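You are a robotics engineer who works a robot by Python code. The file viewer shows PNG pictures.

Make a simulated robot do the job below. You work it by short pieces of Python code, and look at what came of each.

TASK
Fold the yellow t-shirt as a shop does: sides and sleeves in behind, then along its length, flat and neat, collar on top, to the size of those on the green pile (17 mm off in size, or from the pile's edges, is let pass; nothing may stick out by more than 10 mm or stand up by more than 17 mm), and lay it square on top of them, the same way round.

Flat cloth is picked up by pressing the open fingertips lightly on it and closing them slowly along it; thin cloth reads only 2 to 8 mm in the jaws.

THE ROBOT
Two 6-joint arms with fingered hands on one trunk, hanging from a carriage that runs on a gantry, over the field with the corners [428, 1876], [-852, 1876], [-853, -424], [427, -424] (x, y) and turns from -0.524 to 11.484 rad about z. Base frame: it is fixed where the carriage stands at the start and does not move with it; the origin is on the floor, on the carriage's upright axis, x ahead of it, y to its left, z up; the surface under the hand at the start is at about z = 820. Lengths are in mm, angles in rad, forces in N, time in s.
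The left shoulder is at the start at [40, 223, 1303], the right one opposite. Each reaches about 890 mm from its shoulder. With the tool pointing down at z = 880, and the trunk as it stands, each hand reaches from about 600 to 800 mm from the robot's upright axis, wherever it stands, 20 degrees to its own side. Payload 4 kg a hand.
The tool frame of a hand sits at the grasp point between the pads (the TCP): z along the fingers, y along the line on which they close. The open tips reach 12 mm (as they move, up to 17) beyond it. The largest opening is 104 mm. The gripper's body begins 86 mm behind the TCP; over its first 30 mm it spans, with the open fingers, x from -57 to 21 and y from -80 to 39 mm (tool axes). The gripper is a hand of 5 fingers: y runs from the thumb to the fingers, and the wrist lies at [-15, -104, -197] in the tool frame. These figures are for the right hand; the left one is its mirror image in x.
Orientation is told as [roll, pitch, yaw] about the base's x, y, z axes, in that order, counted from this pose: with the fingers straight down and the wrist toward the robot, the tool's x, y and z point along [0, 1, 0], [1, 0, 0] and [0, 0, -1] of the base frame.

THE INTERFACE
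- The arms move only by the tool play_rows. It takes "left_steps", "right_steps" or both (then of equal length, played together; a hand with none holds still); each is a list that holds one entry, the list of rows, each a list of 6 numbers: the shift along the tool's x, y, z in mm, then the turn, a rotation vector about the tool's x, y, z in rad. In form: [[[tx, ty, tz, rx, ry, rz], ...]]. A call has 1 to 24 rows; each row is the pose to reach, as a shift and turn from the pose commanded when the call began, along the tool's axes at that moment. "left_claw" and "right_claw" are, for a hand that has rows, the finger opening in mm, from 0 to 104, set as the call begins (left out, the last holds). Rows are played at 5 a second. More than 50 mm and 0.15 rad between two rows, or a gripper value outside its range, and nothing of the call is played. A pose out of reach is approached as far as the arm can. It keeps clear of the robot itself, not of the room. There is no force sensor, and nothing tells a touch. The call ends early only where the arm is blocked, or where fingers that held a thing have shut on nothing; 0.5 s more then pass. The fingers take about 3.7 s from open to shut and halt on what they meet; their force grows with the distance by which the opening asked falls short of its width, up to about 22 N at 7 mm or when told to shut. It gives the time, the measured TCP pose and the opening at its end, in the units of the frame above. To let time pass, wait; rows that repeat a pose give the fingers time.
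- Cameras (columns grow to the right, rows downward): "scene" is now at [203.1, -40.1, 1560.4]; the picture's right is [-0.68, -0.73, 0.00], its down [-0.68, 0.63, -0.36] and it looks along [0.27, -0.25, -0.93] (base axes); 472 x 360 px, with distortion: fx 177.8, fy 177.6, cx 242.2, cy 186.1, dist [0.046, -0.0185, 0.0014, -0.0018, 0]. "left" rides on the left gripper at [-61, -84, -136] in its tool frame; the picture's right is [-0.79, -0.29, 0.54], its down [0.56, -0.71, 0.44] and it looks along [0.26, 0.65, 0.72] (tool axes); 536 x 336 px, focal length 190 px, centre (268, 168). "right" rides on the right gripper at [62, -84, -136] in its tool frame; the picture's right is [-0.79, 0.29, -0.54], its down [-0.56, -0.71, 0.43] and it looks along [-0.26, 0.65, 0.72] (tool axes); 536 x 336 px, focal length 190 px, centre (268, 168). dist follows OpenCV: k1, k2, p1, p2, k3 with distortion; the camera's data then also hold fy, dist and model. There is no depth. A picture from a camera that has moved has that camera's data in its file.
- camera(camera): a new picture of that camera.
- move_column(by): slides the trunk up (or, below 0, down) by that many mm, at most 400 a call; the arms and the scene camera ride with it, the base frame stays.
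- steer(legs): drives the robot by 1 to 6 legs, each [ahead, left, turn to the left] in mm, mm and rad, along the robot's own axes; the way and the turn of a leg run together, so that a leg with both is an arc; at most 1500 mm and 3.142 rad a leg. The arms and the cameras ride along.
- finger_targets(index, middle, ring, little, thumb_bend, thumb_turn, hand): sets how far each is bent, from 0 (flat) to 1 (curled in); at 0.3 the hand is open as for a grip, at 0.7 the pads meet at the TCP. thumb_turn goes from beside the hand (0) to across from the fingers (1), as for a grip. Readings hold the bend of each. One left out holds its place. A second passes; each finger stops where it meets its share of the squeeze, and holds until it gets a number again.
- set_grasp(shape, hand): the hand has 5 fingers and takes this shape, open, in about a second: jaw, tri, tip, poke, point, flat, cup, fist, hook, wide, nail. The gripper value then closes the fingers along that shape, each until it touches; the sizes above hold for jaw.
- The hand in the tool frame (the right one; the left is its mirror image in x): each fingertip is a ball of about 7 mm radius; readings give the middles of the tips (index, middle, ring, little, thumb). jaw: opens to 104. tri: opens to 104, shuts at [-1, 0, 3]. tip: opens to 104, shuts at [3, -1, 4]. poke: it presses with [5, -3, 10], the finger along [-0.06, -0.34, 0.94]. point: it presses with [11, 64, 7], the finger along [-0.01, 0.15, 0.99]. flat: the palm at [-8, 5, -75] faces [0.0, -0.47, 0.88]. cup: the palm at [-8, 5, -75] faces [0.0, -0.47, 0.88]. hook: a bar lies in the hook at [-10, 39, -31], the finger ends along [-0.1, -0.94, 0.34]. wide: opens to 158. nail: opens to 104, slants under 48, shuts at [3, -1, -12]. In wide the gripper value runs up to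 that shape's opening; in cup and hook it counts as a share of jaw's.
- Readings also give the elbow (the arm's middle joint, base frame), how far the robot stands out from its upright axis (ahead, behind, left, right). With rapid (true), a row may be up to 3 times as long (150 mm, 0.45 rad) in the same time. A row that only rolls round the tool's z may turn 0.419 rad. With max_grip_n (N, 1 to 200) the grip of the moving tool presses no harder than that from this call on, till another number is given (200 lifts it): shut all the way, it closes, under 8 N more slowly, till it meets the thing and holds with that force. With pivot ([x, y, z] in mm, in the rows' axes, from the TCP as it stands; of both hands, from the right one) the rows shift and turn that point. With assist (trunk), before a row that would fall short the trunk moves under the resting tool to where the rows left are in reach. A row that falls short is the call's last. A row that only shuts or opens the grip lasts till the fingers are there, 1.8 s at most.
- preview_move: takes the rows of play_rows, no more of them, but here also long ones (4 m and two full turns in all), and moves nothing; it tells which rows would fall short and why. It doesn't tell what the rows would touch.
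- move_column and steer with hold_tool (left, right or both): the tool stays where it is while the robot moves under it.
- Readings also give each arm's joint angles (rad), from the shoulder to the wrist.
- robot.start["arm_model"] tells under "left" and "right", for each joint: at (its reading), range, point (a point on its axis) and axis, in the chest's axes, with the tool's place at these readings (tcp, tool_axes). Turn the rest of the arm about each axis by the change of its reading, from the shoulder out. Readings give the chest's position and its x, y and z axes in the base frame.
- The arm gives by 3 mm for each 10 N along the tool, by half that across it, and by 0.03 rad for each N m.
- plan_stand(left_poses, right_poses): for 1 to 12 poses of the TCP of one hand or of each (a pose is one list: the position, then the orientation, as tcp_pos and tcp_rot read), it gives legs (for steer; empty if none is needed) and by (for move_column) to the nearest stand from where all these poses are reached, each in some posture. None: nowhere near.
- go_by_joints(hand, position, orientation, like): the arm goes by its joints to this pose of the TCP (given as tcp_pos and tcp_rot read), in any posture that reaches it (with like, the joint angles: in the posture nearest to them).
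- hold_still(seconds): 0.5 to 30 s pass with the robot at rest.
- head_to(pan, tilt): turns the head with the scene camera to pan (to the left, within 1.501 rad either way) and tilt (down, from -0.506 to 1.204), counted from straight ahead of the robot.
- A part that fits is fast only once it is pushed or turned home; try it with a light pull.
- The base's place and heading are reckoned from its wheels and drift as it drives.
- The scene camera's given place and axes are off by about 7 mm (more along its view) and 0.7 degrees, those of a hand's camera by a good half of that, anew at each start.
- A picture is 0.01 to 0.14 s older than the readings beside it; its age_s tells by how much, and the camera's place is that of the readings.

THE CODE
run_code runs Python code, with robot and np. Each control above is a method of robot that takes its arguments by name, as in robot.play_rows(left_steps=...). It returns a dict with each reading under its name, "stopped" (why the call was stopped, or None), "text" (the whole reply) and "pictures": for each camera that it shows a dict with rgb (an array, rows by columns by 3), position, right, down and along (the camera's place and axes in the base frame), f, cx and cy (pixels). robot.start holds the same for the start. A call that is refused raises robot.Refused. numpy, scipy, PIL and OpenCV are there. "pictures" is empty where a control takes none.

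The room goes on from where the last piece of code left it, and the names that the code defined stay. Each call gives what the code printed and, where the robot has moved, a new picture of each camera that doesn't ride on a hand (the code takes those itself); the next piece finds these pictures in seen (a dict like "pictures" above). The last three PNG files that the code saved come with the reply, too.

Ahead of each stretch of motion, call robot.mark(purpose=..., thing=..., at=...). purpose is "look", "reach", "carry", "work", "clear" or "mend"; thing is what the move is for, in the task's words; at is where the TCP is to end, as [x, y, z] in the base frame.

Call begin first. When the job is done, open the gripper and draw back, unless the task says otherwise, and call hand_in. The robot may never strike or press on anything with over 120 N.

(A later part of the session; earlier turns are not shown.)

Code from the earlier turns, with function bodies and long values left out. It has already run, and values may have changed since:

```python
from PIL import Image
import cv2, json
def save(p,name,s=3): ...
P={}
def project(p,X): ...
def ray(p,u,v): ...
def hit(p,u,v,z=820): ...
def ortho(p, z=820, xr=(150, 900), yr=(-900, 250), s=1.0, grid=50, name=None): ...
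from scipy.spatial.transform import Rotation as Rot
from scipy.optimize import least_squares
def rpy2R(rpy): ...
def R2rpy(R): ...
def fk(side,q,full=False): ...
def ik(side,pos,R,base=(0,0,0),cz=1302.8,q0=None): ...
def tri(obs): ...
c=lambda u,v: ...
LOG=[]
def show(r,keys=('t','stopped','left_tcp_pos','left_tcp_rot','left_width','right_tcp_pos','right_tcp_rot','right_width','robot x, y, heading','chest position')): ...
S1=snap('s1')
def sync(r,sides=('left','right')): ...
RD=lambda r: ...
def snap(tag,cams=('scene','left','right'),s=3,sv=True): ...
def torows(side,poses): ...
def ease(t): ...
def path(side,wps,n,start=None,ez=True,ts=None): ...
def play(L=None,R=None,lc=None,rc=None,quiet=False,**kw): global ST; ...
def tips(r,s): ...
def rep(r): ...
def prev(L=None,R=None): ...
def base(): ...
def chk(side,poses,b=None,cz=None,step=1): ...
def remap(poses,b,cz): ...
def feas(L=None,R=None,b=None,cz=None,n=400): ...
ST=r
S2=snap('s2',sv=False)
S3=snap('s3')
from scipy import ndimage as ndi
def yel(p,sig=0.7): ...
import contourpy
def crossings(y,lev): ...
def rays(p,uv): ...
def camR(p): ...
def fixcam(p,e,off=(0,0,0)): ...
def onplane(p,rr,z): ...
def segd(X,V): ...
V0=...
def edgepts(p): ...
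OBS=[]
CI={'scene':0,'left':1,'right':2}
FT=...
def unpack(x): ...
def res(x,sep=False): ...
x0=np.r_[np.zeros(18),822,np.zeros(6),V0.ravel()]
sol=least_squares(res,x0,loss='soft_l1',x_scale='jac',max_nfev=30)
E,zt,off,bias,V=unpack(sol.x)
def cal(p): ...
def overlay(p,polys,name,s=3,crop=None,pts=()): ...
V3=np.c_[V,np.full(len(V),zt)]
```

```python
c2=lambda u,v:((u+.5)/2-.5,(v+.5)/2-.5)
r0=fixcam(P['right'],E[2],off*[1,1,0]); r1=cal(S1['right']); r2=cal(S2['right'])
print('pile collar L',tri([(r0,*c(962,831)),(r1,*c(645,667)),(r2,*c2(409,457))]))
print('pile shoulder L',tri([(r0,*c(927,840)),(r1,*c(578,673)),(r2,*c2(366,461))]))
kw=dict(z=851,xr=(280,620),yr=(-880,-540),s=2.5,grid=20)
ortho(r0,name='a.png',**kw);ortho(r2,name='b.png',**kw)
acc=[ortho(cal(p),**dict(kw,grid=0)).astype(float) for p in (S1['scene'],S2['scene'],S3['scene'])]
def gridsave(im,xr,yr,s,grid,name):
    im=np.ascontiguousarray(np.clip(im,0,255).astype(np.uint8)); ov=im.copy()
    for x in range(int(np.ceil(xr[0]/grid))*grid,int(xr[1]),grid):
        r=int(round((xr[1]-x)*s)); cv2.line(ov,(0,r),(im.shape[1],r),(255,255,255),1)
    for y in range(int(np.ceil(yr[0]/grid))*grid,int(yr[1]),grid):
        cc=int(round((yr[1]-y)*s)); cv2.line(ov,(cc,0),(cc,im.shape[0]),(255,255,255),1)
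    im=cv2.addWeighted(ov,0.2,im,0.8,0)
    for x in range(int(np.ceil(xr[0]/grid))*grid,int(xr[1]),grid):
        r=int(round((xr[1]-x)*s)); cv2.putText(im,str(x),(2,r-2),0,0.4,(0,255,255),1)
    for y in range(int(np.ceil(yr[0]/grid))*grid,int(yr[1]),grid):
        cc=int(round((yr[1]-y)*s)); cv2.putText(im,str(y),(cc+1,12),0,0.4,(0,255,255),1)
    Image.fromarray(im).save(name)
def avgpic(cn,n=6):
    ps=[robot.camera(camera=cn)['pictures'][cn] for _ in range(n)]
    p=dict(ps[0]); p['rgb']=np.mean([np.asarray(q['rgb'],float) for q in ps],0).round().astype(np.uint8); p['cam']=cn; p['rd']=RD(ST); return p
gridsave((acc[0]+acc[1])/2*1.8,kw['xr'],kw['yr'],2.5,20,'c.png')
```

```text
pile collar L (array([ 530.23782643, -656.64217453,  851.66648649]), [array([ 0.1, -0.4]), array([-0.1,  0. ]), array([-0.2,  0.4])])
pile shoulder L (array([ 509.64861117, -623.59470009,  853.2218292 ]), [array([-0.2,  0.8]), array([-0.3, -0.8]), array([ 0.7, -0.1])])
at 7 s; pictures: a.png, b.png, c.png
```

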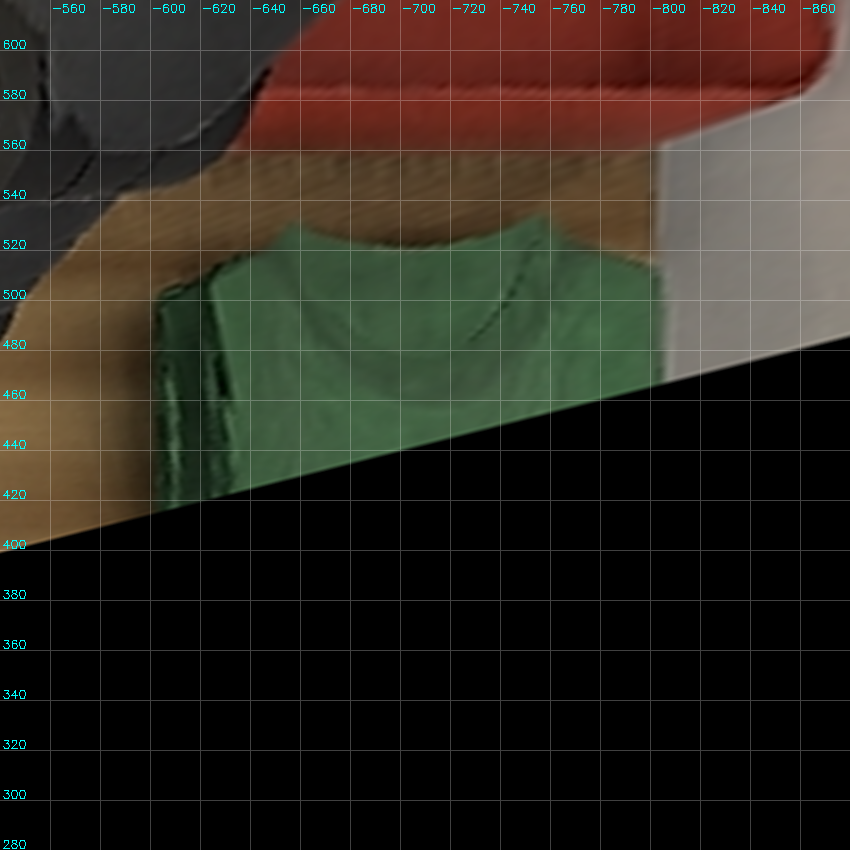

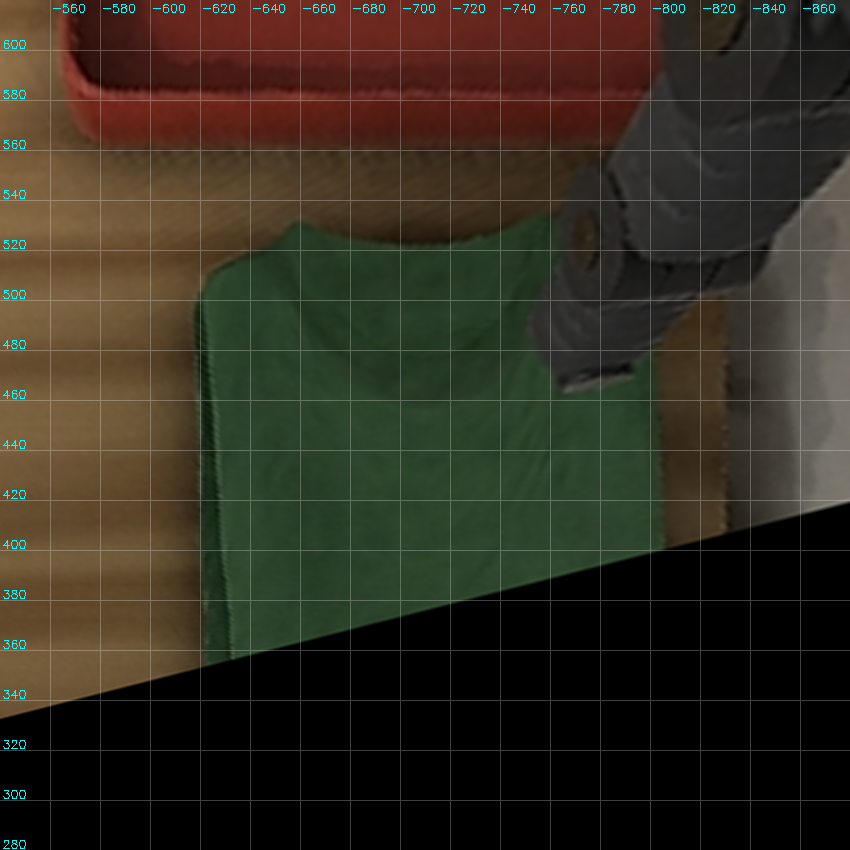

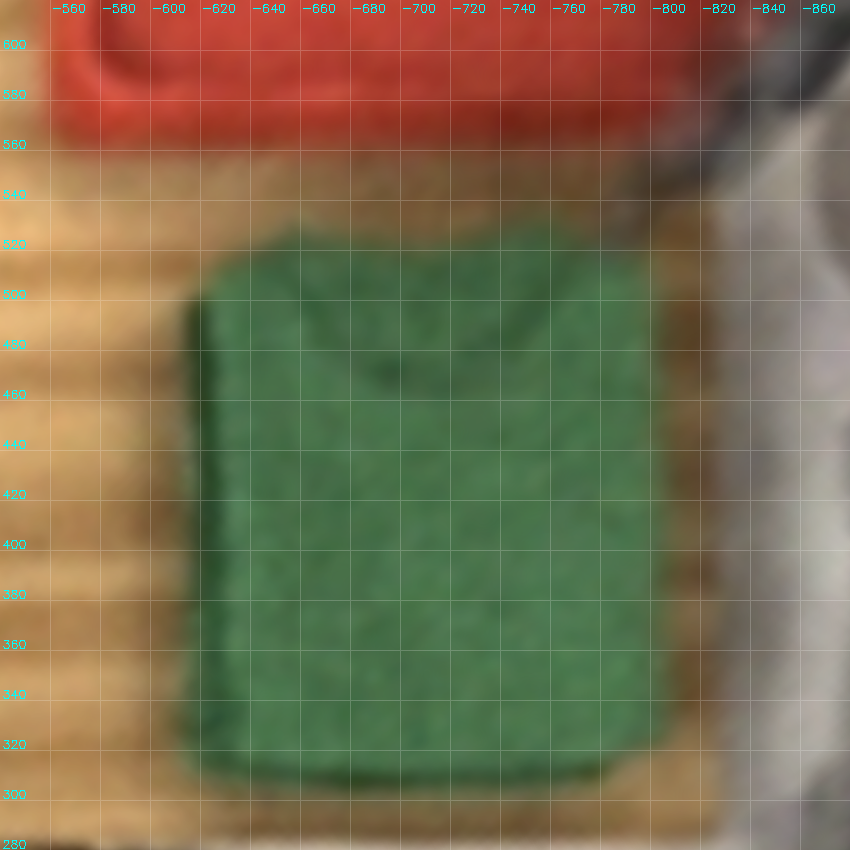

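```python
O=np.array([594.3,-416.5]); ax=np.array([-0.0546,0.9985]); bx_=np.array([0.9985,0.0546])
def SH(a,b,z=None):
    p=O+a*ax+b*bx_
    return p if z is None else np.r_[p,z]
robot.mark(purpose='reach',thing='yellow t-shirt (near sleeve and hem corner)',at=[348,-104.6,830])
gl=np.array([348,-104.6]); gr=np.array([449.2,-394.9])
Lp=path('left',[([*gl,850],[0,0,-0.7]),([*gl,833],[0,0,-0.7])],6)
Rp=path('right',[([*gr,850],[0,0,1.0]),([*gr,833],[0,0,1.0])],6)
print(feas(Lp,Rp))
r=play(Lp,Rp)
r=play(path('left',[([*gl,830],[0,0,-0.7])],2),path('right',[([*gr,830],[0,0,1.0])],2))
def zoom(p,X,name=None,half=70,s=6):
    uv=project(cal(p),X); u,v=int(uv[0]),int(uv[1])
    im=Image.fromarray(np.asarray(p['rgb']).astype(np.uint8)).crop((u-half,v-half,u+half,v+half)).resize((2*half*s,2*half*s),Image.LANCZOS)
    if name: im.save(name)
    return np.array(im)
def handzoom(S,name='z.png',half=70,s=5):
    Image.fromarray(np.hstack([zoom(S[k],S[k]['rd'][k+'_tcp_pos'],None,half,s) for k in('left','right') if k in S])).save(name)
S4=snap('s4',cams=('left','right'),sv=False); handzoom(S4)
```

```text
left hand would fall short: row 3, 4, 5 (row 3: the arm would meet the robot's body; short by 9.0 mm and 0.0 rad; another posture of the arm reaches the last pose; with assist the robot looks for a place from which the rows are in reach)
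t 8.2 stopped None chest [10.2, -262.6, 1362.7]
  left [349.8, -98.9, 871.7] [-0.002, -0.002, -0.702] err [ 1.8  5.7 38.7] w 38.6 bend [0.56, 0.56, 0.56, 0.56, 0.55, 1.0]
     tips [[-8.8, 26.3, 3.8], [9.8, 25.7, 3.7], [28.0, 26.2, -0.4], [49.3, 27.4, -12.1], [-0.6, -28.5, 2.7]]
  right [450.3, -395.6, 862.3] [-0.002, 0.003, 1.0] err [ 1.1 -0.7 29.3] w 38.2 bend [0.55, 0.56, 0.55, 0.55, 0.55, 1.0]
     tips [[7.8, 25.4, 4.1], [-9.8, 25.8, 4.0], [-28.3, 27.1, 0.4], [-49.1, 26.9, -11.6], [0.5, -27.0, 3.3]]
t 9.0 stopped None chest [10.2, -262.7, 1362.7]
  left [349.8, -98.9, 867.9] [-0.002, -0.002, -0.702] err [ 1.8  5.7 37.9] w 38.6 bend [0.56, 0.56, 0.56, 0.56, 0.55, 1.0]
     tips [[-8.8, 26.3, 3.8], [9.8, 25.7, 3.7], [28.0, 26.2, -0.4], [49.3, 27.4, -12.1], [-0.6, -28.5, 2.7]]
  right [450.0, -395.9, 858.9] [-0.002, 0.003, 1.0] err [ 0.8 -1.  28.9] w 38.2 bend [0.55, 0.56, 0.55, 0.55, 0.55, 1.0]
     tips [[7.8, 25.4, 4.1], [-9.8, 25.8, 4.0], [-28.3, 27.1, 0.4], [-49.1, 26.9, -11.6], [0.5, -27.0, 3.3]]
at 9 s; pictures: scene, z.png
```

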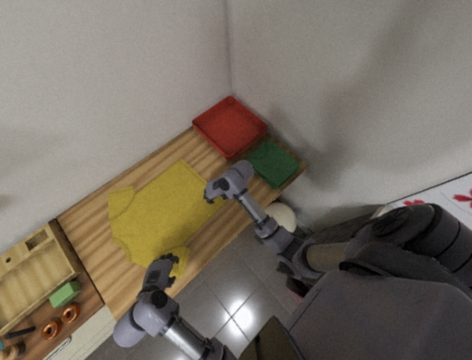

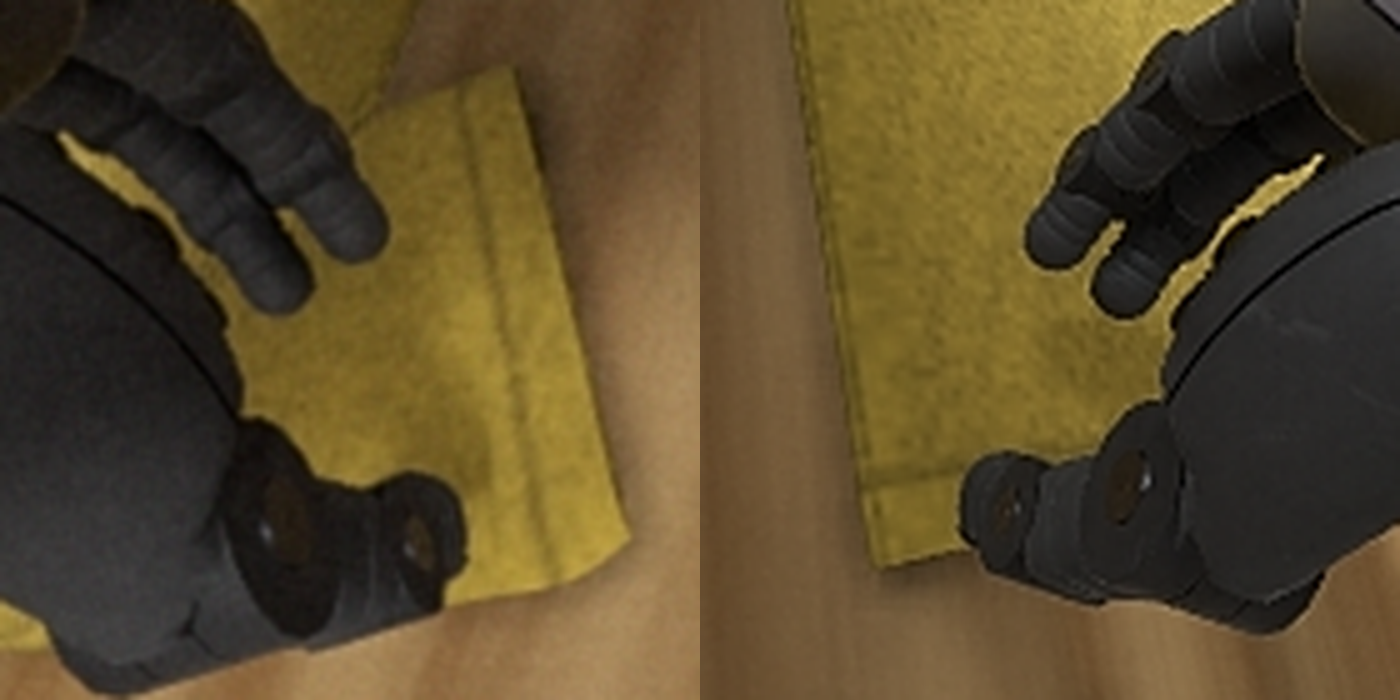

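```python
sync(ST); print(ST['left_joint angles'],ST['right_joint angles'])
for yl in (-0.8,-0.9,-1.0):
    u=np.array([np.cos(yl),np.sin(yl)]); g=np.array([327.5,-85.5])+28.5*u; g2=g+18*u
    L=[([*g,845],[0,0,yl]),([*g,830],[0,0,yl]),([*g2,830],[0,0,yl]),([g2[0]+15,g2[1]+3,870],[0,0,yl]),([420,-105,920],[-0.1,0,yl])]
    print(yl,feas(L,None,n=120)); chk('left',[(p,rpy2R(o)) for p,o in L])
u=np.array([np.cos(1.),np.sin(1.)]); g2=gr+18*u
for yr in (1.0,1.1,1.2):
    u=np.array([np.cos(yr),np.sin(yr)]); g=np.array([434.6,-417.6])+27*u; g2=g+18*u
    R=[([*g,830],[0,0,yr]),([*g2,830],[0,0,yr]),([g2[0]+10,g2[1],850],[0.1,0,yr]),([510,-385,870],[0.2,0,yr])]
    print(yr,feas(None,R,n=120)); chk('right',[(p,rpy2R(o)) for p,o in R])
```

```text
[-0.312, -0.19, 0.0, 2.183, 0.274, -1.403, -0.785] [0.044, -0.166, 0.0, 1.829, 0.37, -1.518, -0.976]
-0.8 left hand would fall short: row 3, 4 (row 3: the arm would meet the robot's body; short by 7.0 mm and 0.0 rad; another p
left [ 347. -106.  845.] [ 0.   0.  -0.8] q [-0.31 -0.19  0.    2.11  0.32 -1.38 -0.89] e 0.6 m 0.0 elb [ -22. -100. 1031.] wr [ 285.  -20. 1042.]
left [ 347. -106.  830.] [ 0.   0.  -0.8] q [-0.31 -0.18  0.    2.07  0.32 -1.34 -0.9 ] e 0.0 m 0.01 elb [ -24.  -98. 1031.] wr [ 285.  -21. 1027.]
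left [ 360. -119.  830.] [ 0.   0.  -0.8] q [-0.27 -0.19  0.    2.03  0.34 -1.34 -0.9 ] e 6.1 m 0.0 elb [ -10. -100. 1029.] wr [ 299.  -25. 1025.]
left [ 375. -116.  870.] [ 0.   0.  -0.8] q [-0.21 -0.19  0.    2.11  0.33 -1.47 -0.85] e 7.3 m 0.0 elb [   9. -100. 1026.] wr [ 315.  -20. 1064.]
left [ 420 -105  920] [-0.1  0.  -0.8] q [-0.02 -0.12  0.    2.09  0.4  -1.67 -0.67] e 0.0 m 0.07 elb [  76.  -76. 1021.] wr [ 372.   -6. 1115.]
-0.9 left hand would fall short: row 4 (row 4: the arm would meet the robot's body; short by 28.0 mm and 0.0 rad; another pos
left [ 345. -108.  845.] [ 0.   0.  -0.9] q [-0.29 -0.17  0.    2.11  0.36 -1.44 -0.96] e 0.0 m 0.02 elb [ -17.  -94. 1029.] wr [ 292.  -17. 1042.]
left [ 345. -108.  830.] [ 0.   0.  -0.9] q [-0.29 -0.16  0.    2.06  0.38 -1.39 -0.97] e 0.0 m 0.03 elb [ -18.  -90. 1029.] wr [ 292.  -17. 1027.]
left [ 356. -122.  830.] [ 0.   0.  -0.9] q [-0.26 -0.19  0.    2.03  0.36 -1.4  -0.98] e 3.6 m 0.0 elb [  -6. -100. 1028.] wr [ 304.  -26. 1026.]
left [ 371. -119.  870.] [ 0.   0.  -0.9] q [-0.2  -0.19  0.    2.11  0.35 -1.52 -0.92] e 4.7 m 0.0 elb [  13. -100. 1025.] wr [ 319.  -21. 1065.]
left [ 420 -105  920] [-0.1  0.  -0.9] q [ 0.01 -0.09  0.    2.07  0.47 -1.71 -0.73] e 0.0 m 0.1 elb [  84.  -66. 1020.] wr [ 382.   -2. 1115.]
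-1.0 every row is in reach
left [ 343. -109.  845.] [ 0.  0. -1.] q [-0.27 -0.15  0.    2.1   0.41 -1.49 -1.03] e 0.0 m 0.04 elb [ -11.  -86. 1027.] wr [ 299.  -13. 1042.]
left [ 343. -109.  830.] [ 0.  0. -1.] q [-0.27 -0.14  0.    2.05  0.42 -1.45 -1.04] e 0.0 m 0.05 elb [ -12.  -83. 1026.] wr [ 299.  -13. 1027.]
left [ 353. -125.  830.] [ 0.  0. -1.] q [-0.24 -0.19  0.    2.02  0.38 -1.46 -1.06] e 1.3 m 0.0 elb [  -1. -100. 1027.] wr [ 309.  -27. 1027.]
left [ 368. -122.  870.] [ 0.  0. -1.] q [-0.19 -0.19  0.    2.1   0.38 -1.58 -1.  ] e 2.5 m 0.0 elb [  18. -100. 1025.] wr [ 324.  -22. 1066.]
left [ 420 -105  920] [-0.1  0.  -1. ] q [ 0.04 -0.07  0.    2.05  0.53 -1.75 -0.79] e 0.0 m 0.12 elb [  93.  -59. 1021.] wr [ 393.    2. 1115.]
1.0 every row is in reach
right [ 449. -395.  830.] [0. 0. 1.] q [ 0.03 -0.14  0.    1.75  0.4  -1.43 -1.  ] e 0.0 m 0.05 elb [  92. -434. 1023.] wr [ 405. -491. 1027.]
right [ 459. -380.  830.] [0. 0. 1.] q [ 0.06 -0.18  0.    1.71  0.36 -1.42 -1.01] e 0.0 m 0.01 elb [ 101. -420. 1027.] wr [ 415. -476. 1027.]
right [ 469. -380.  850.] [0.1 0.  1. ] q [ 0.14 -0.14  0.    1.69  0.44 -1.53 -0.92] e 0.0 m 0.05 elb [ 127. -433. 1029.] wr [ 442. -486. 1045.]
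right [ 510 -385  870] [0.2 0.  1. ] q [ 0.31 -0.08  0.    1.53  0.56 -1.59 -0.84] e 0.0 m 0.11 elb [ 183. -455. 1045.] wr [ 499. -502. 1060.]
1.1 every row is in reach
right [ 447. -394.  830.] [0.  0.  1.1] q [ 0.05 -0.13  0.    1.74  0.45 -1.49 -1.08] e 0.0 m 0.06 elb [  99. -438. 1023.] wr [ 413. -493. 1027.]
right [ 455. -377.  830.] [0.  0.  1.1] q [ 0.08 -0.17  0.    1.7   0.4  -1.48 -1.09] e 0.0 m 0.02 elb [ 107. -423. 1027.] wr [ 421. -477. 1027.]
right [ 465. -377.  850.] [0.1 0.  1.1] q [ 0.16 -0.13  0.    1.67  0.48 -1.58 -0.99] e 0.0 m 0.06 elb [ 134. -435. 1031.] wr [ 449. -486. 1045.]
right [ 510 -385  870] [0.2 0.  1.1] q [ 0.34 -0.07  0.    1.48  0.59 -1.63 -0.92] e 0.0 m 0.12 elb [ 194. -457. 1049.] wr [ 511. -502. 1060.]
1.2 every row is in reach
right [ 444. -392.  830.] [0.  0.  1.2] q [ 0.07 -0.11  0.    1.72  0.48 -1.54 -1.16] e 0.0 m 0.08 elb [ 106. -442. 1024.] wr [ 421. -495. 1027.]
right [ 451. -376.  830.] [0.  0.  1.2] q [ 0.09 -0.16  0.    1.69  0.44 -1.53 -1.17] e 0.0 m 0.03 elb [ 112. -426. 1027.] wr [ 427. -478. 1027.]
right [ 461. -376.  850.] [0.1 0.  1.2] q [ 0.17 -0.13  0.    1.65  0.5  -1.64 -1.07] e 0.0 m 0.06 elb [ 140. -436. 1032.] wr [ 455. -485. 1045.]
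right [ 510 -385  870] [0.2 0.  1.2] q [ 0.38 -0.07  0.    1.43  0.61 -1.68 -1.  ] e 0.0 m 0.12 elb [ 206. -458. 1055.] wr [ 522. -502. 1060.]
at 9 s; pictures: scene
```

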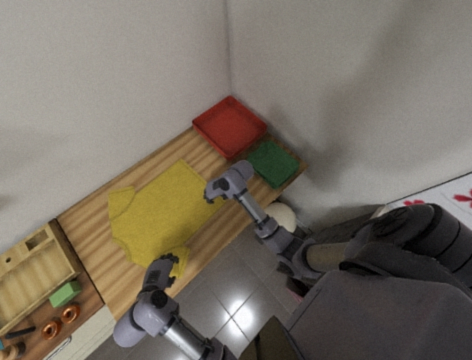

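```python
def ori(side,yaw,out=0.,pitch=0.):
    # out: wrist leans to the little-finger side about the closing line; pitch: about base y (positive: wrist away, +x)
    sg=-1 if side=='left' else 1
    return Rot.from_euler('y',pitch).as_matrix()@rpy2R([sg*out,0,yaw])
def ok(L=None,R=None):
    t=feas(L,R)
    if 'every row is in reach' not in t: raise Exception(t)
yl,ol=-0.8,0.11; yr,orr=1.0,0.04
ul=np.array([np.cos(yl),np.sin(yl)]); gl=np.array([327,-86])+28.5*ul
ur=np.array([np.cos(yr),np.sin(yr)]); gr=np.array([434.6,-417.6])+27*ur
RL,RR=ori('left',yl,ol),ori('right',yr,orr)
L=[([*gl,845],RL),([*gl,830],RL),([*(gl+18*ul),830],RL),([*(gl+18*ul+[15,3]),870],RL)]
R=[([*gr,845],RR),([*gr,830],RR),([*(gr+18*ur),830],RR),([*(gr+18*ur+[10,0]),850],RR)]
chk('left',L);chk('right',R); ok(L,R)
Lp=path('left',[([*gl,848],RL),([*gl,833],RL)],5); Rp=path('right',[([*gr,846],RR),([*gr,833],RR)],5)
ok(Lp,Rp); r=play(Lp,Rp)
print(np.round(tips(r,'left'),1),np.round(tips(r,'right'),1))
S4=snap('s4',cams=('left','right'),sv=False); handzoom(S4)
```

```text
left [ 347. -106.  845.] [-0.11  0.   -0.8 ] q [-0.27 -0.11  0.    2.09  0.43 -1.45 -0.79] e 0.0 m 0.08 elb [ -11.  -75. 1025.] wr [ 300.   -6. 1039.]
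left [ 347. -106.  830.] [-0.11  0.   -0.8 ] q [-0.27 -0.11  0.    2.04  0.44 -1.4  -0.81] e 0.0 m 0.08 elb [ -12.  -72. 1025.] wr [ 300.   -6. 1024.]
left [ 359. -119.  830.] [-0.11  0.   -0.8 ] q [-0.23 -0.16  0.    2.01  0.39 -1.41 -0.82] e 0.0 m 0.03 elb [   2.  -89. 1025.] wr [ 313.  -19. 1024.]
left [ 374. -116.  870.] [-0.11  0.   -0.8 ] q [-0.18 -0.16  0.    2.09  0.38 -1.53 -0.76] e 0.0 m 0.03 elb [  21.  -90. 1023.] wr [ 328.  -16. 1064.]
right [ 449. -395.  845.] [0.04 0.   1.  ] q [ 0.05 -0.13  0.    1.78  0.43 -1.5  -0.96] e 0.0 m 0.06 elb [  99. -438. 1023.] wr [ 412. -495. 1042.]
right [ 449. -395.  830.] [0.04 0.   1.  ] q [ 0.05 -0.12  0.    1.74  0.44 -1.46 -0.98] e 0.0 m 0.07 elb [  98. -440. 1023.] wr [ 412. -495. 1027.]
right [ 459. -380.  830.] [0.04 0.   1.  ] q [ 0.08 -0.16  0.    1.7   0.4  -1.45 -0.98] e 0.0 m 0.03 elb [ 108. -426. 1027.] wr [ 422. -480. 1027.]
right [ 469. -380.  850.] [0.04 0.   1.  ] q [ 0.11 -0.17  0.    1.72  0.39 -1.5  -0.96] e 0.0 m 0.02 elb [ 118. -424. 1029.] wr [ 432. -480. 1047.]
t 10.5 stopped None chest [10.2, -262.6, 1362.8]
  left [347.4, -106.2, 833.8] [-0.107, 0.0, -0.799] err [0.5 0.2 0.8] w 38.6 bend [0.56, 0.56, 0.56, 0.56, 0.55, 1.0]
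     tips [[-8.8, 26.3, 3.8], [9.6, 25.5, 4.8], [28.0, 26.2, -0.4], [49.3, 27.4, -12.1], [-0.6, -28.5, 2.7]]
  right [449.4, -394.6, 833.5] [0.037, -0.002, 1.002] err [0.2 0.3 0.5] w 38.2 bend [0.55, 0.56, 0.55, 0.55, 0.54, 1.0]
     tips [[7.8, 25.4, 4.1], [-9.8, 25.8, 4.0], [-28.3, 27.1, 0.4], [-49.1, 26.9, -11.6], [0.5, -27.0, 3.3]]
[[ 359.2 -131.4  831. ]
 [ 371.7 -118.2  828. ]
 [ 385.7 -105.5  831.2]
 [ 402.6  -90.7  840.6]
 [ 326.9  -86.4  831.2]] [[ 456.4 -368.9  829.7]
 [ 471.4 -378.1  829.2]
 [ 487.8 -387.   832.1]
 [ 505.6 -398.6  843.3]
 [ 434.3 -417.   830.2]]
at 10 s; pictures: scene, z.png
```

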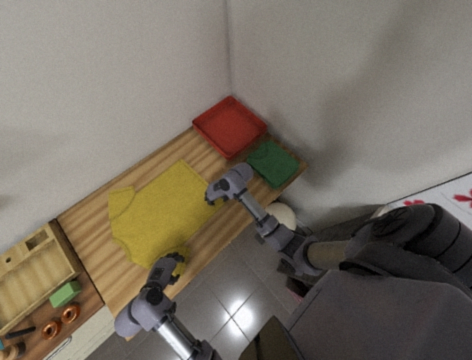

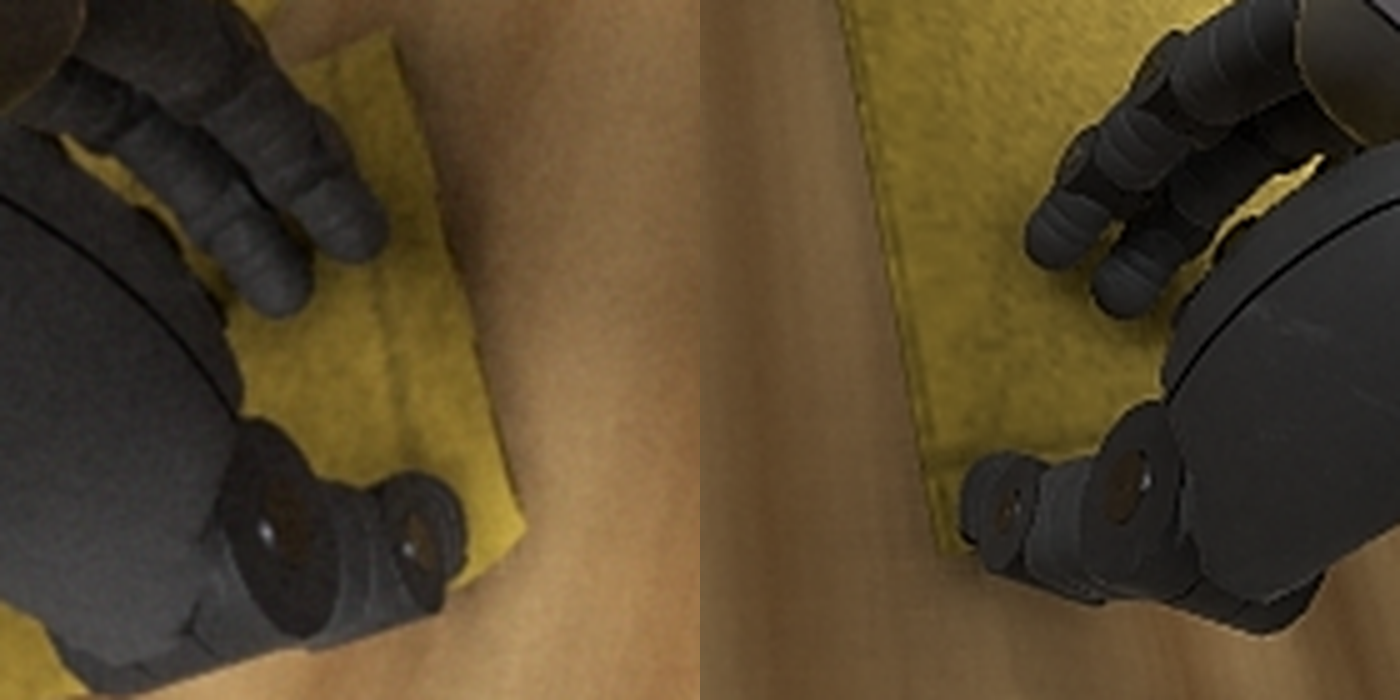

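```python
r=play(path('left',[([*gl,830],RL)],2),path('right',[([*gr,830],RR)],2))
print(np.round(tips(r,'left'),1),np.round(tips(r,'right'),1))
S5=snap('s5',cams=('left','right'),sv=False); handzoom(S5)
```

```text
t 11.4 stopped None chest [10.3, -262.7, 1362.9]
  left [347.7, -106.3, 832.7] [-0.105, -0.005, -0.799] err [0.8 0.1 2.7] w 39.0 bend [0.56, 0.56, 0.56, 0.56, 0.55, 1.0]
     tips [[-8.8, 26.3, 3.8], [9.9, 24.5, 2.7], [28.0, 26.2, -0.4], [49.3, 27.4, -12.1], [-0.6, -28.5, 2.7]]
  right [450.0, -394.4, 832.9] [0.037, -0.003, 1.002] err [0.8 0.5 2.9] w 37.8 bend [0.55, 0.56, 0.55, 0.55, 0.56, 1.0]
     tips [[7.8, 25.4, 4.1], [-9.1, 26.6, 3.3], [-28.3, 27.1, 0.4], [-49.1, 26.9, -11.6], [0.7, -26.4, 3.1]]
[[ 359.5 -131.5  830. ]
 [ 371.7 -117.2  829.1]
 [ 386.  -105.6  830.3]
 [ 402.8  -90.8  839.7]
 [ 327.2  -86.5  829.9]] [[ 457.  -368.7  829.2]
 [ 471.9 -376.8  829.3]
 [ 488.4 -386.8  831.5]
 [ 506.2 -398.4  842.8]
 [ 435.1 -416.2  829.7]]
at 12 s; pictures: scene, z.png
```

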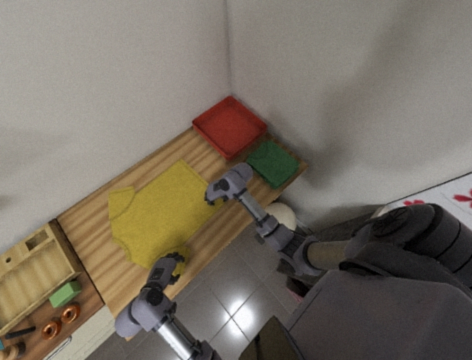

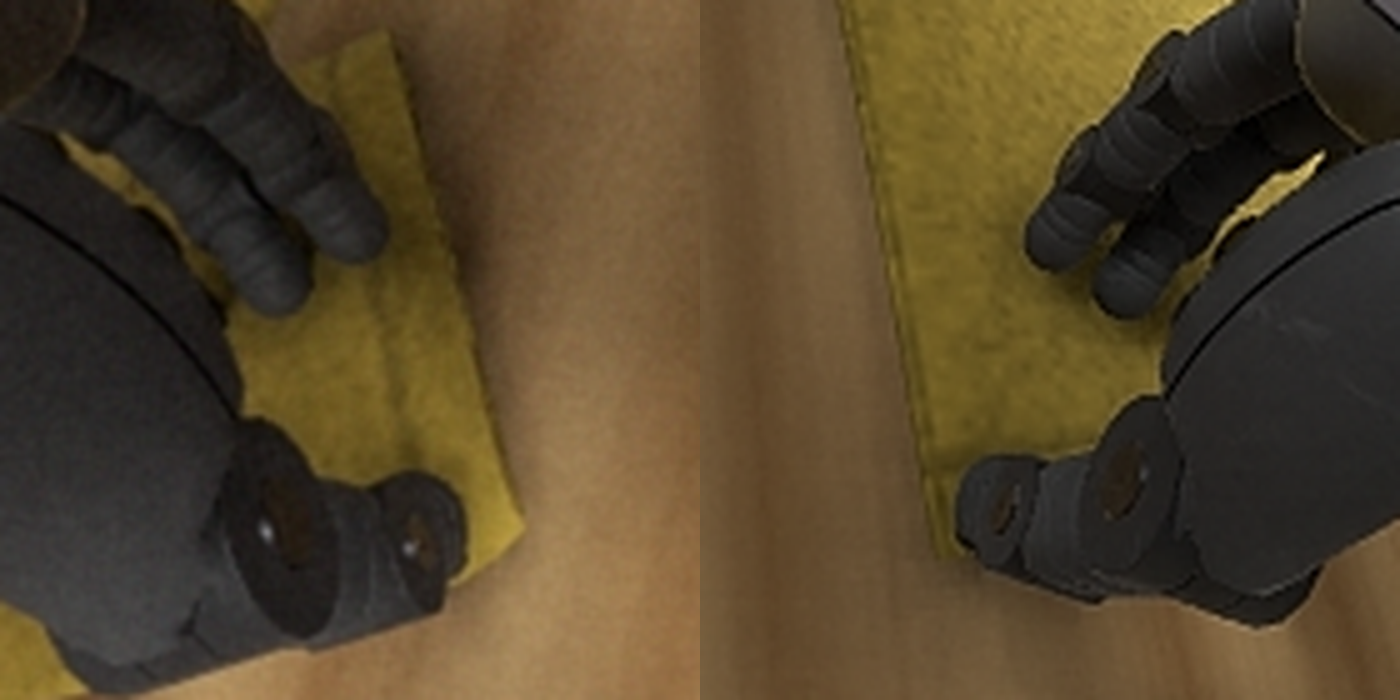

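```python
robot.mark(purpose='work',thing='yellow t-shirt (pinch near sleeve and hem corner)',at=[*(gl+18*ul),830])
def tool_rot(R,rv): return R@Rot.from_rotvec(rv).as_matrix()
RL2=tool_rot(ori('left',yl,0.09),[-0.02,0,0])
print('thumb dz',(RL2@[0,-28,3])[2]-(ori('left',yl,0.09)@[0,-28,3])[2])
Lp=path('left',[([*(gl+9*ul),830],RL2)],4,ez=False); Rp=path('right',[([*(gr+9*ur),830],RR)],4,ez=False)
ok(Lp,Rp); r=play(Lp,Rp,lc=20,rc=20)
print(np.round(tips(r,'left'),1),np.round(tips(r,'right'),1))
S6=snap('s6',cams=('left','right'),sv=False); handzoom(S6)
```

```text
thumb dz -0.5570987972739707
t 12.8 stopped None chest [10.4, -262.6, 1362.7]
  left [353.7, -112.6, 831.5] [-0.089, -0.023, -0.799] err [0.6 0.3 1.5] w 17.2 bend [0.69, 0.67, 0.66, 0.66, 0.63, 1.0]
     tips [[-5.1, 11.0, 1.7], [10.0, 13.2, 2.5], [26.4, 13.0, -0.4], [46.1, 13.2, -12.8], [-0.9, -5.1, -0.5]]
  right [454.5, -387.5, 831.8] [0.037, -0.002, 1.002] err [ 0.4 -0.2  1.8] w 15.6 bend [0.69, 0.66, 0.66, 0.66, 0.64, 1.0]
     tips [[5.9, 11.2, 3.2], [-9.9, 13.2, 2.2], [-26.7, 12.9, 0.8], [-45.9, 12.5, -12.0], [0.7, -4.7, -0.2]]
[[ 357.6 -124.1  830.5]
 [ 369.9 -115.3  828.4]
 [ 381.7 -103.6  829.9]
 [ 396.5  -89.1  840.5]
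 [ 349.5 -109.5  832. ]] [[ 455.5 -374.8  828.8]
 [ 469.9 -381.7  829.3]
 [ 483.9 -391.   830. ]
 [ 500.2 -401.9  842.1]
 [ 451.4 -391.1  832. ]]
at 13 s; pictures: scene, z.png
```

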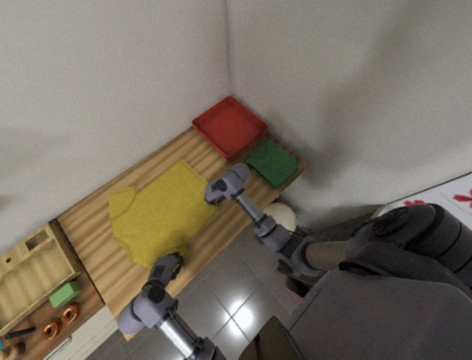

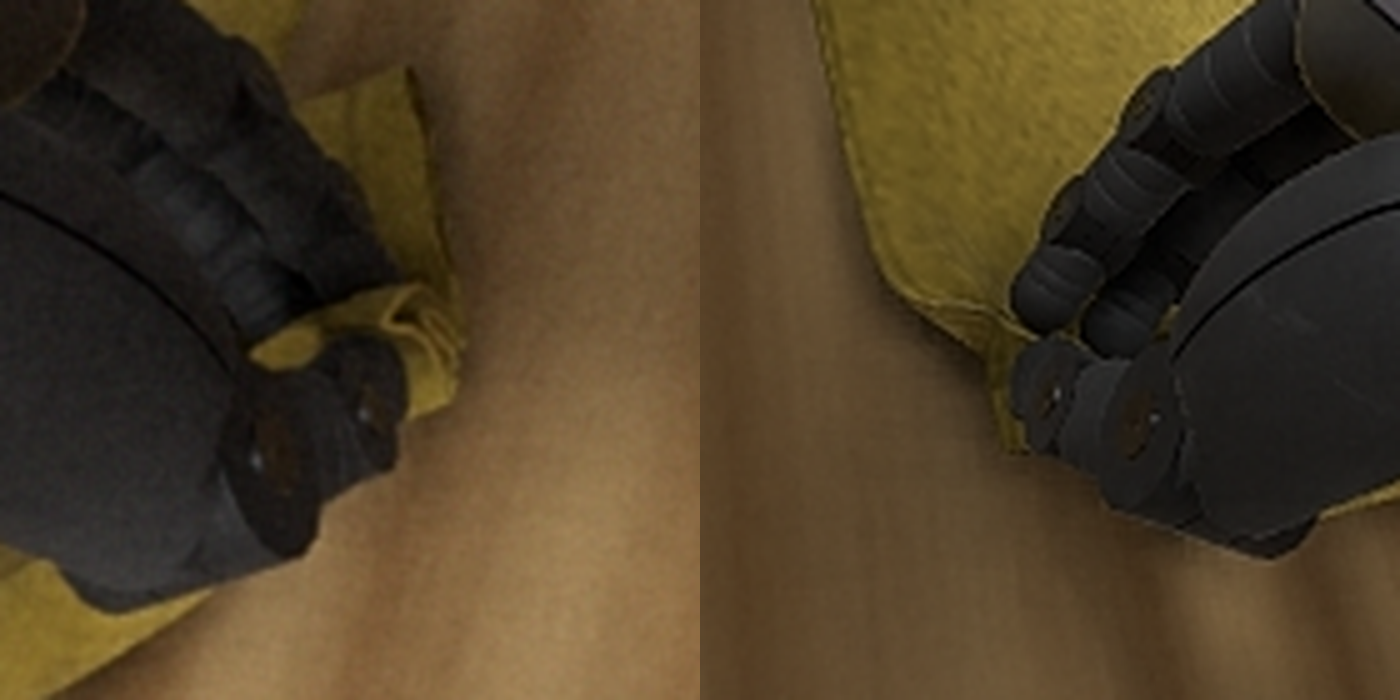

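```python
Lp=path('left',[([*(gl+11*ul),830],RL2)],3,ez=False); Rp=path('right',[([*(gr+11*ur),830],RR)],3,ez=False)
ok(Lp,Rp); r=play(Lp,Rp,lc=0,rc=0)
print(np.round(tips(r,'left'),1),np.round(tips(r,'right'),1))
S7=snap('s7',sv=False); handzoom(S7,half=45,s=8)
ortho(cal(S7['scene']),z=822,xr=(280,900),yr=(-500,120),s=1.6,name='a.png');
```

```text
t 14.9 stopped None chest [10.4, -262.8, 1362.7]
  left [355.1, -114.1, 832.0] [-0.091, -0.024, -0.799] err [0.6 0.2 2. ] w 4.7 bend [0.7, 0.7, 0.71, 0.71, 0.68, 1.0]
     tips [[-5.9, 7.5, 4.1], [10.2, 8.3, 2.7], [26.0, 5.0, 0.6], [43.9, 5.3, -13.4], [0.2, -6.8, 1.3]]
  right [456.0, -385.6, 832.4] [0.037, -0.002, 1.002] err [0.9 0.  2.4] w 6.2 bend [0.68, 0.68, 0.7, 0.7, 0.69, 1.0]
     tips [[5.6, 9.9, 4.1], [-11.0, 10.2, 3.5], [-26.0, 6.8, 1.3], [-44.8, 7.4, -12.0], [1.1, -3.4, 1.2]]
[[ 355.9 -123.9  828.6]
 [ 368.1 -113.2  828.6]
 [ 377.2  -99.7  829.2]
 [ 390.8  -86.4  841.5]
 [ 350.4 -109.2  830.5]] [[ 456.5 -374.2  828.5]
 [ 470.7 -382.9  828.5]
 [ 481.5 -393.8  830.2]
 [ 498.1 -403.7  842.7]
 [ 453.2 -387.8  831.2]]
at 15 s; pictures: scene, z.png, a.png
```

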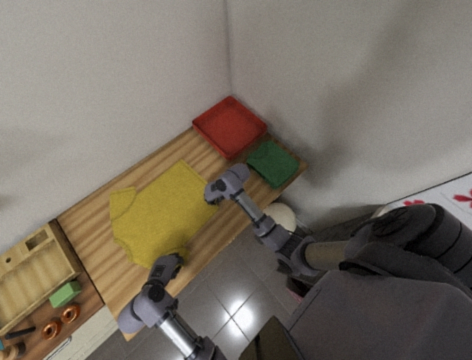

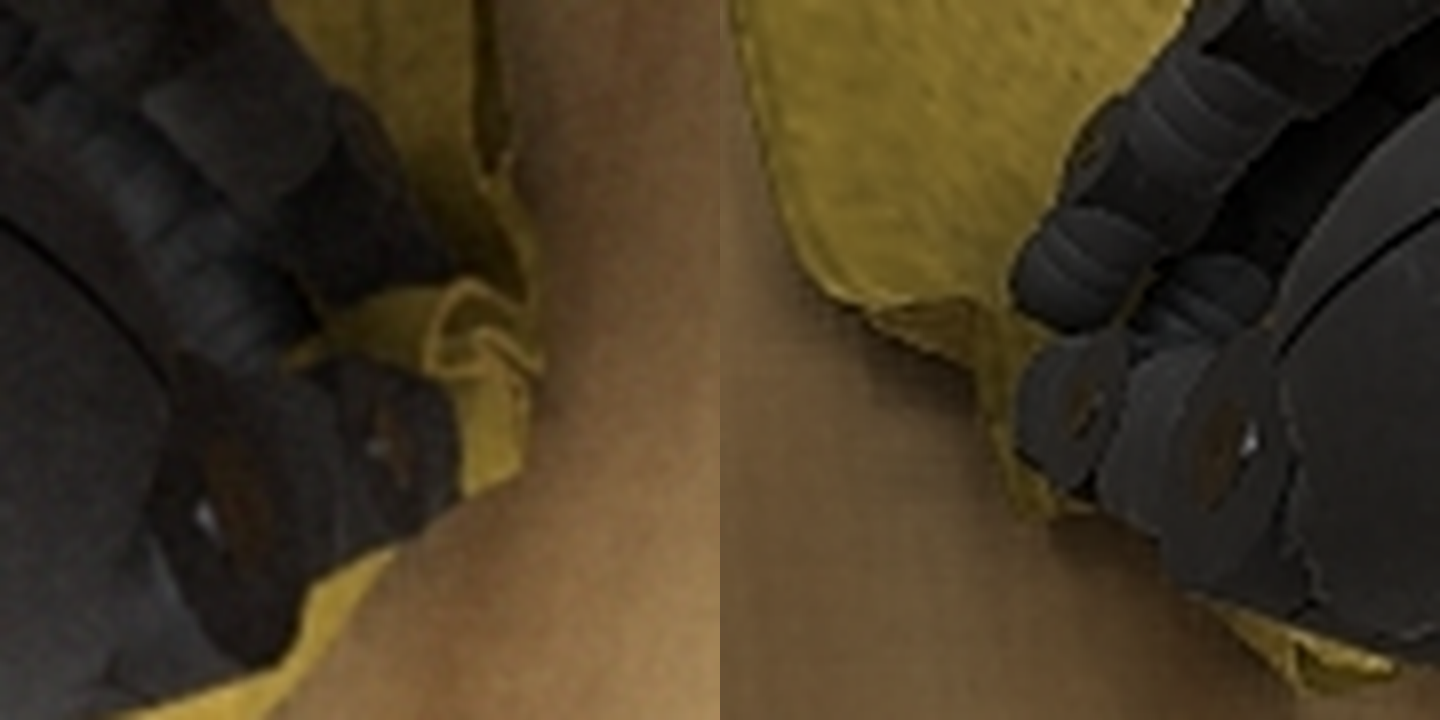

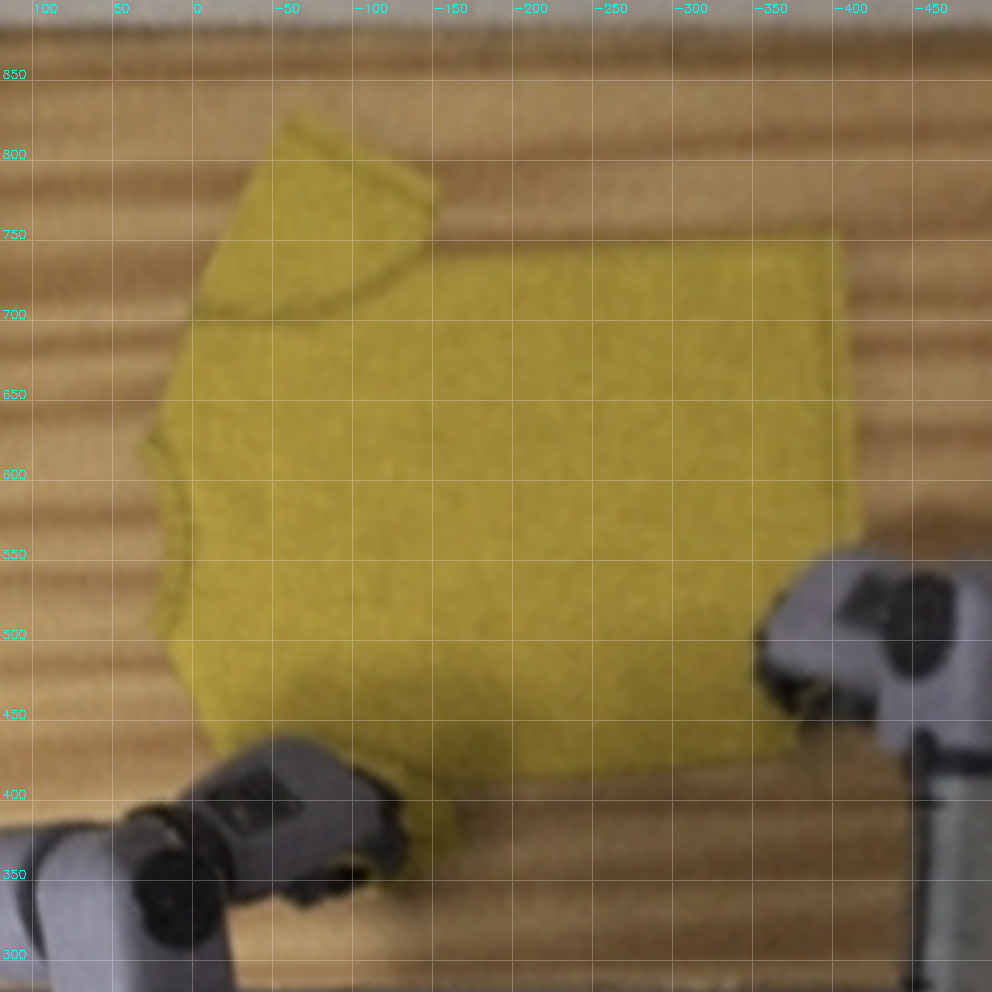

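```python
robot.mark(purpose='work',thing='yellow t-shirt (fold the near side in)',at=[640,-75,840])
Lp=path('left',[([358,-111,848],ori('left',-0.8,0.1)),([372,-106,880],ori('left',-0.75,0.12))],5)
Rp=path('right',[([457,-388,843],ori('right',1.0,0.05)),([464,-392,860],ori('right',0.95,0.08))],5)
ok(Lp,Rp); r=play(Lp,Rp)
S8=snap('s8',sv=False); handzoom(S8,half=70,s=5)
save(S8['left'],'a.png',2);save(S8['right'],'b.png',2)
```

```text
t 16.5 stopped None chest [10.1, -262.6, 1362.7]
  left [371.9, -106.2, 880.8] [-0.115, -0.003, -0.752] err [-0.1 -0.2  0.8] w 2.3 bend [0.69, 0.7, 0.71, 0.71, 0.69, 1.0]
     tips [[-5.9, 7.5, 4.1], [10.2, 8.3, 2.7], [26.2, 2.0, 0.3], [44.0, 4.3, -11.9], [0.2, -7.2, 1.3]]
  right [463.3, -391.7, 860.6] [0.084, -0.004, 0.951] err [-0.7  0.3  0.6] w 5.1 bend [0.68, 0.68, 0.7, 0.7, 0.7, 1.0]
     tips [[5.6, 9.9, 4.1], [-11.0, 10.2, 3.5], [-26.5, 6.0, 0.1], [-45.1, 5.6, -11.6], [-0.3, -4.2, 0.8]]
at 17 s; pictures: scene, z.png, a.png, b.png
```

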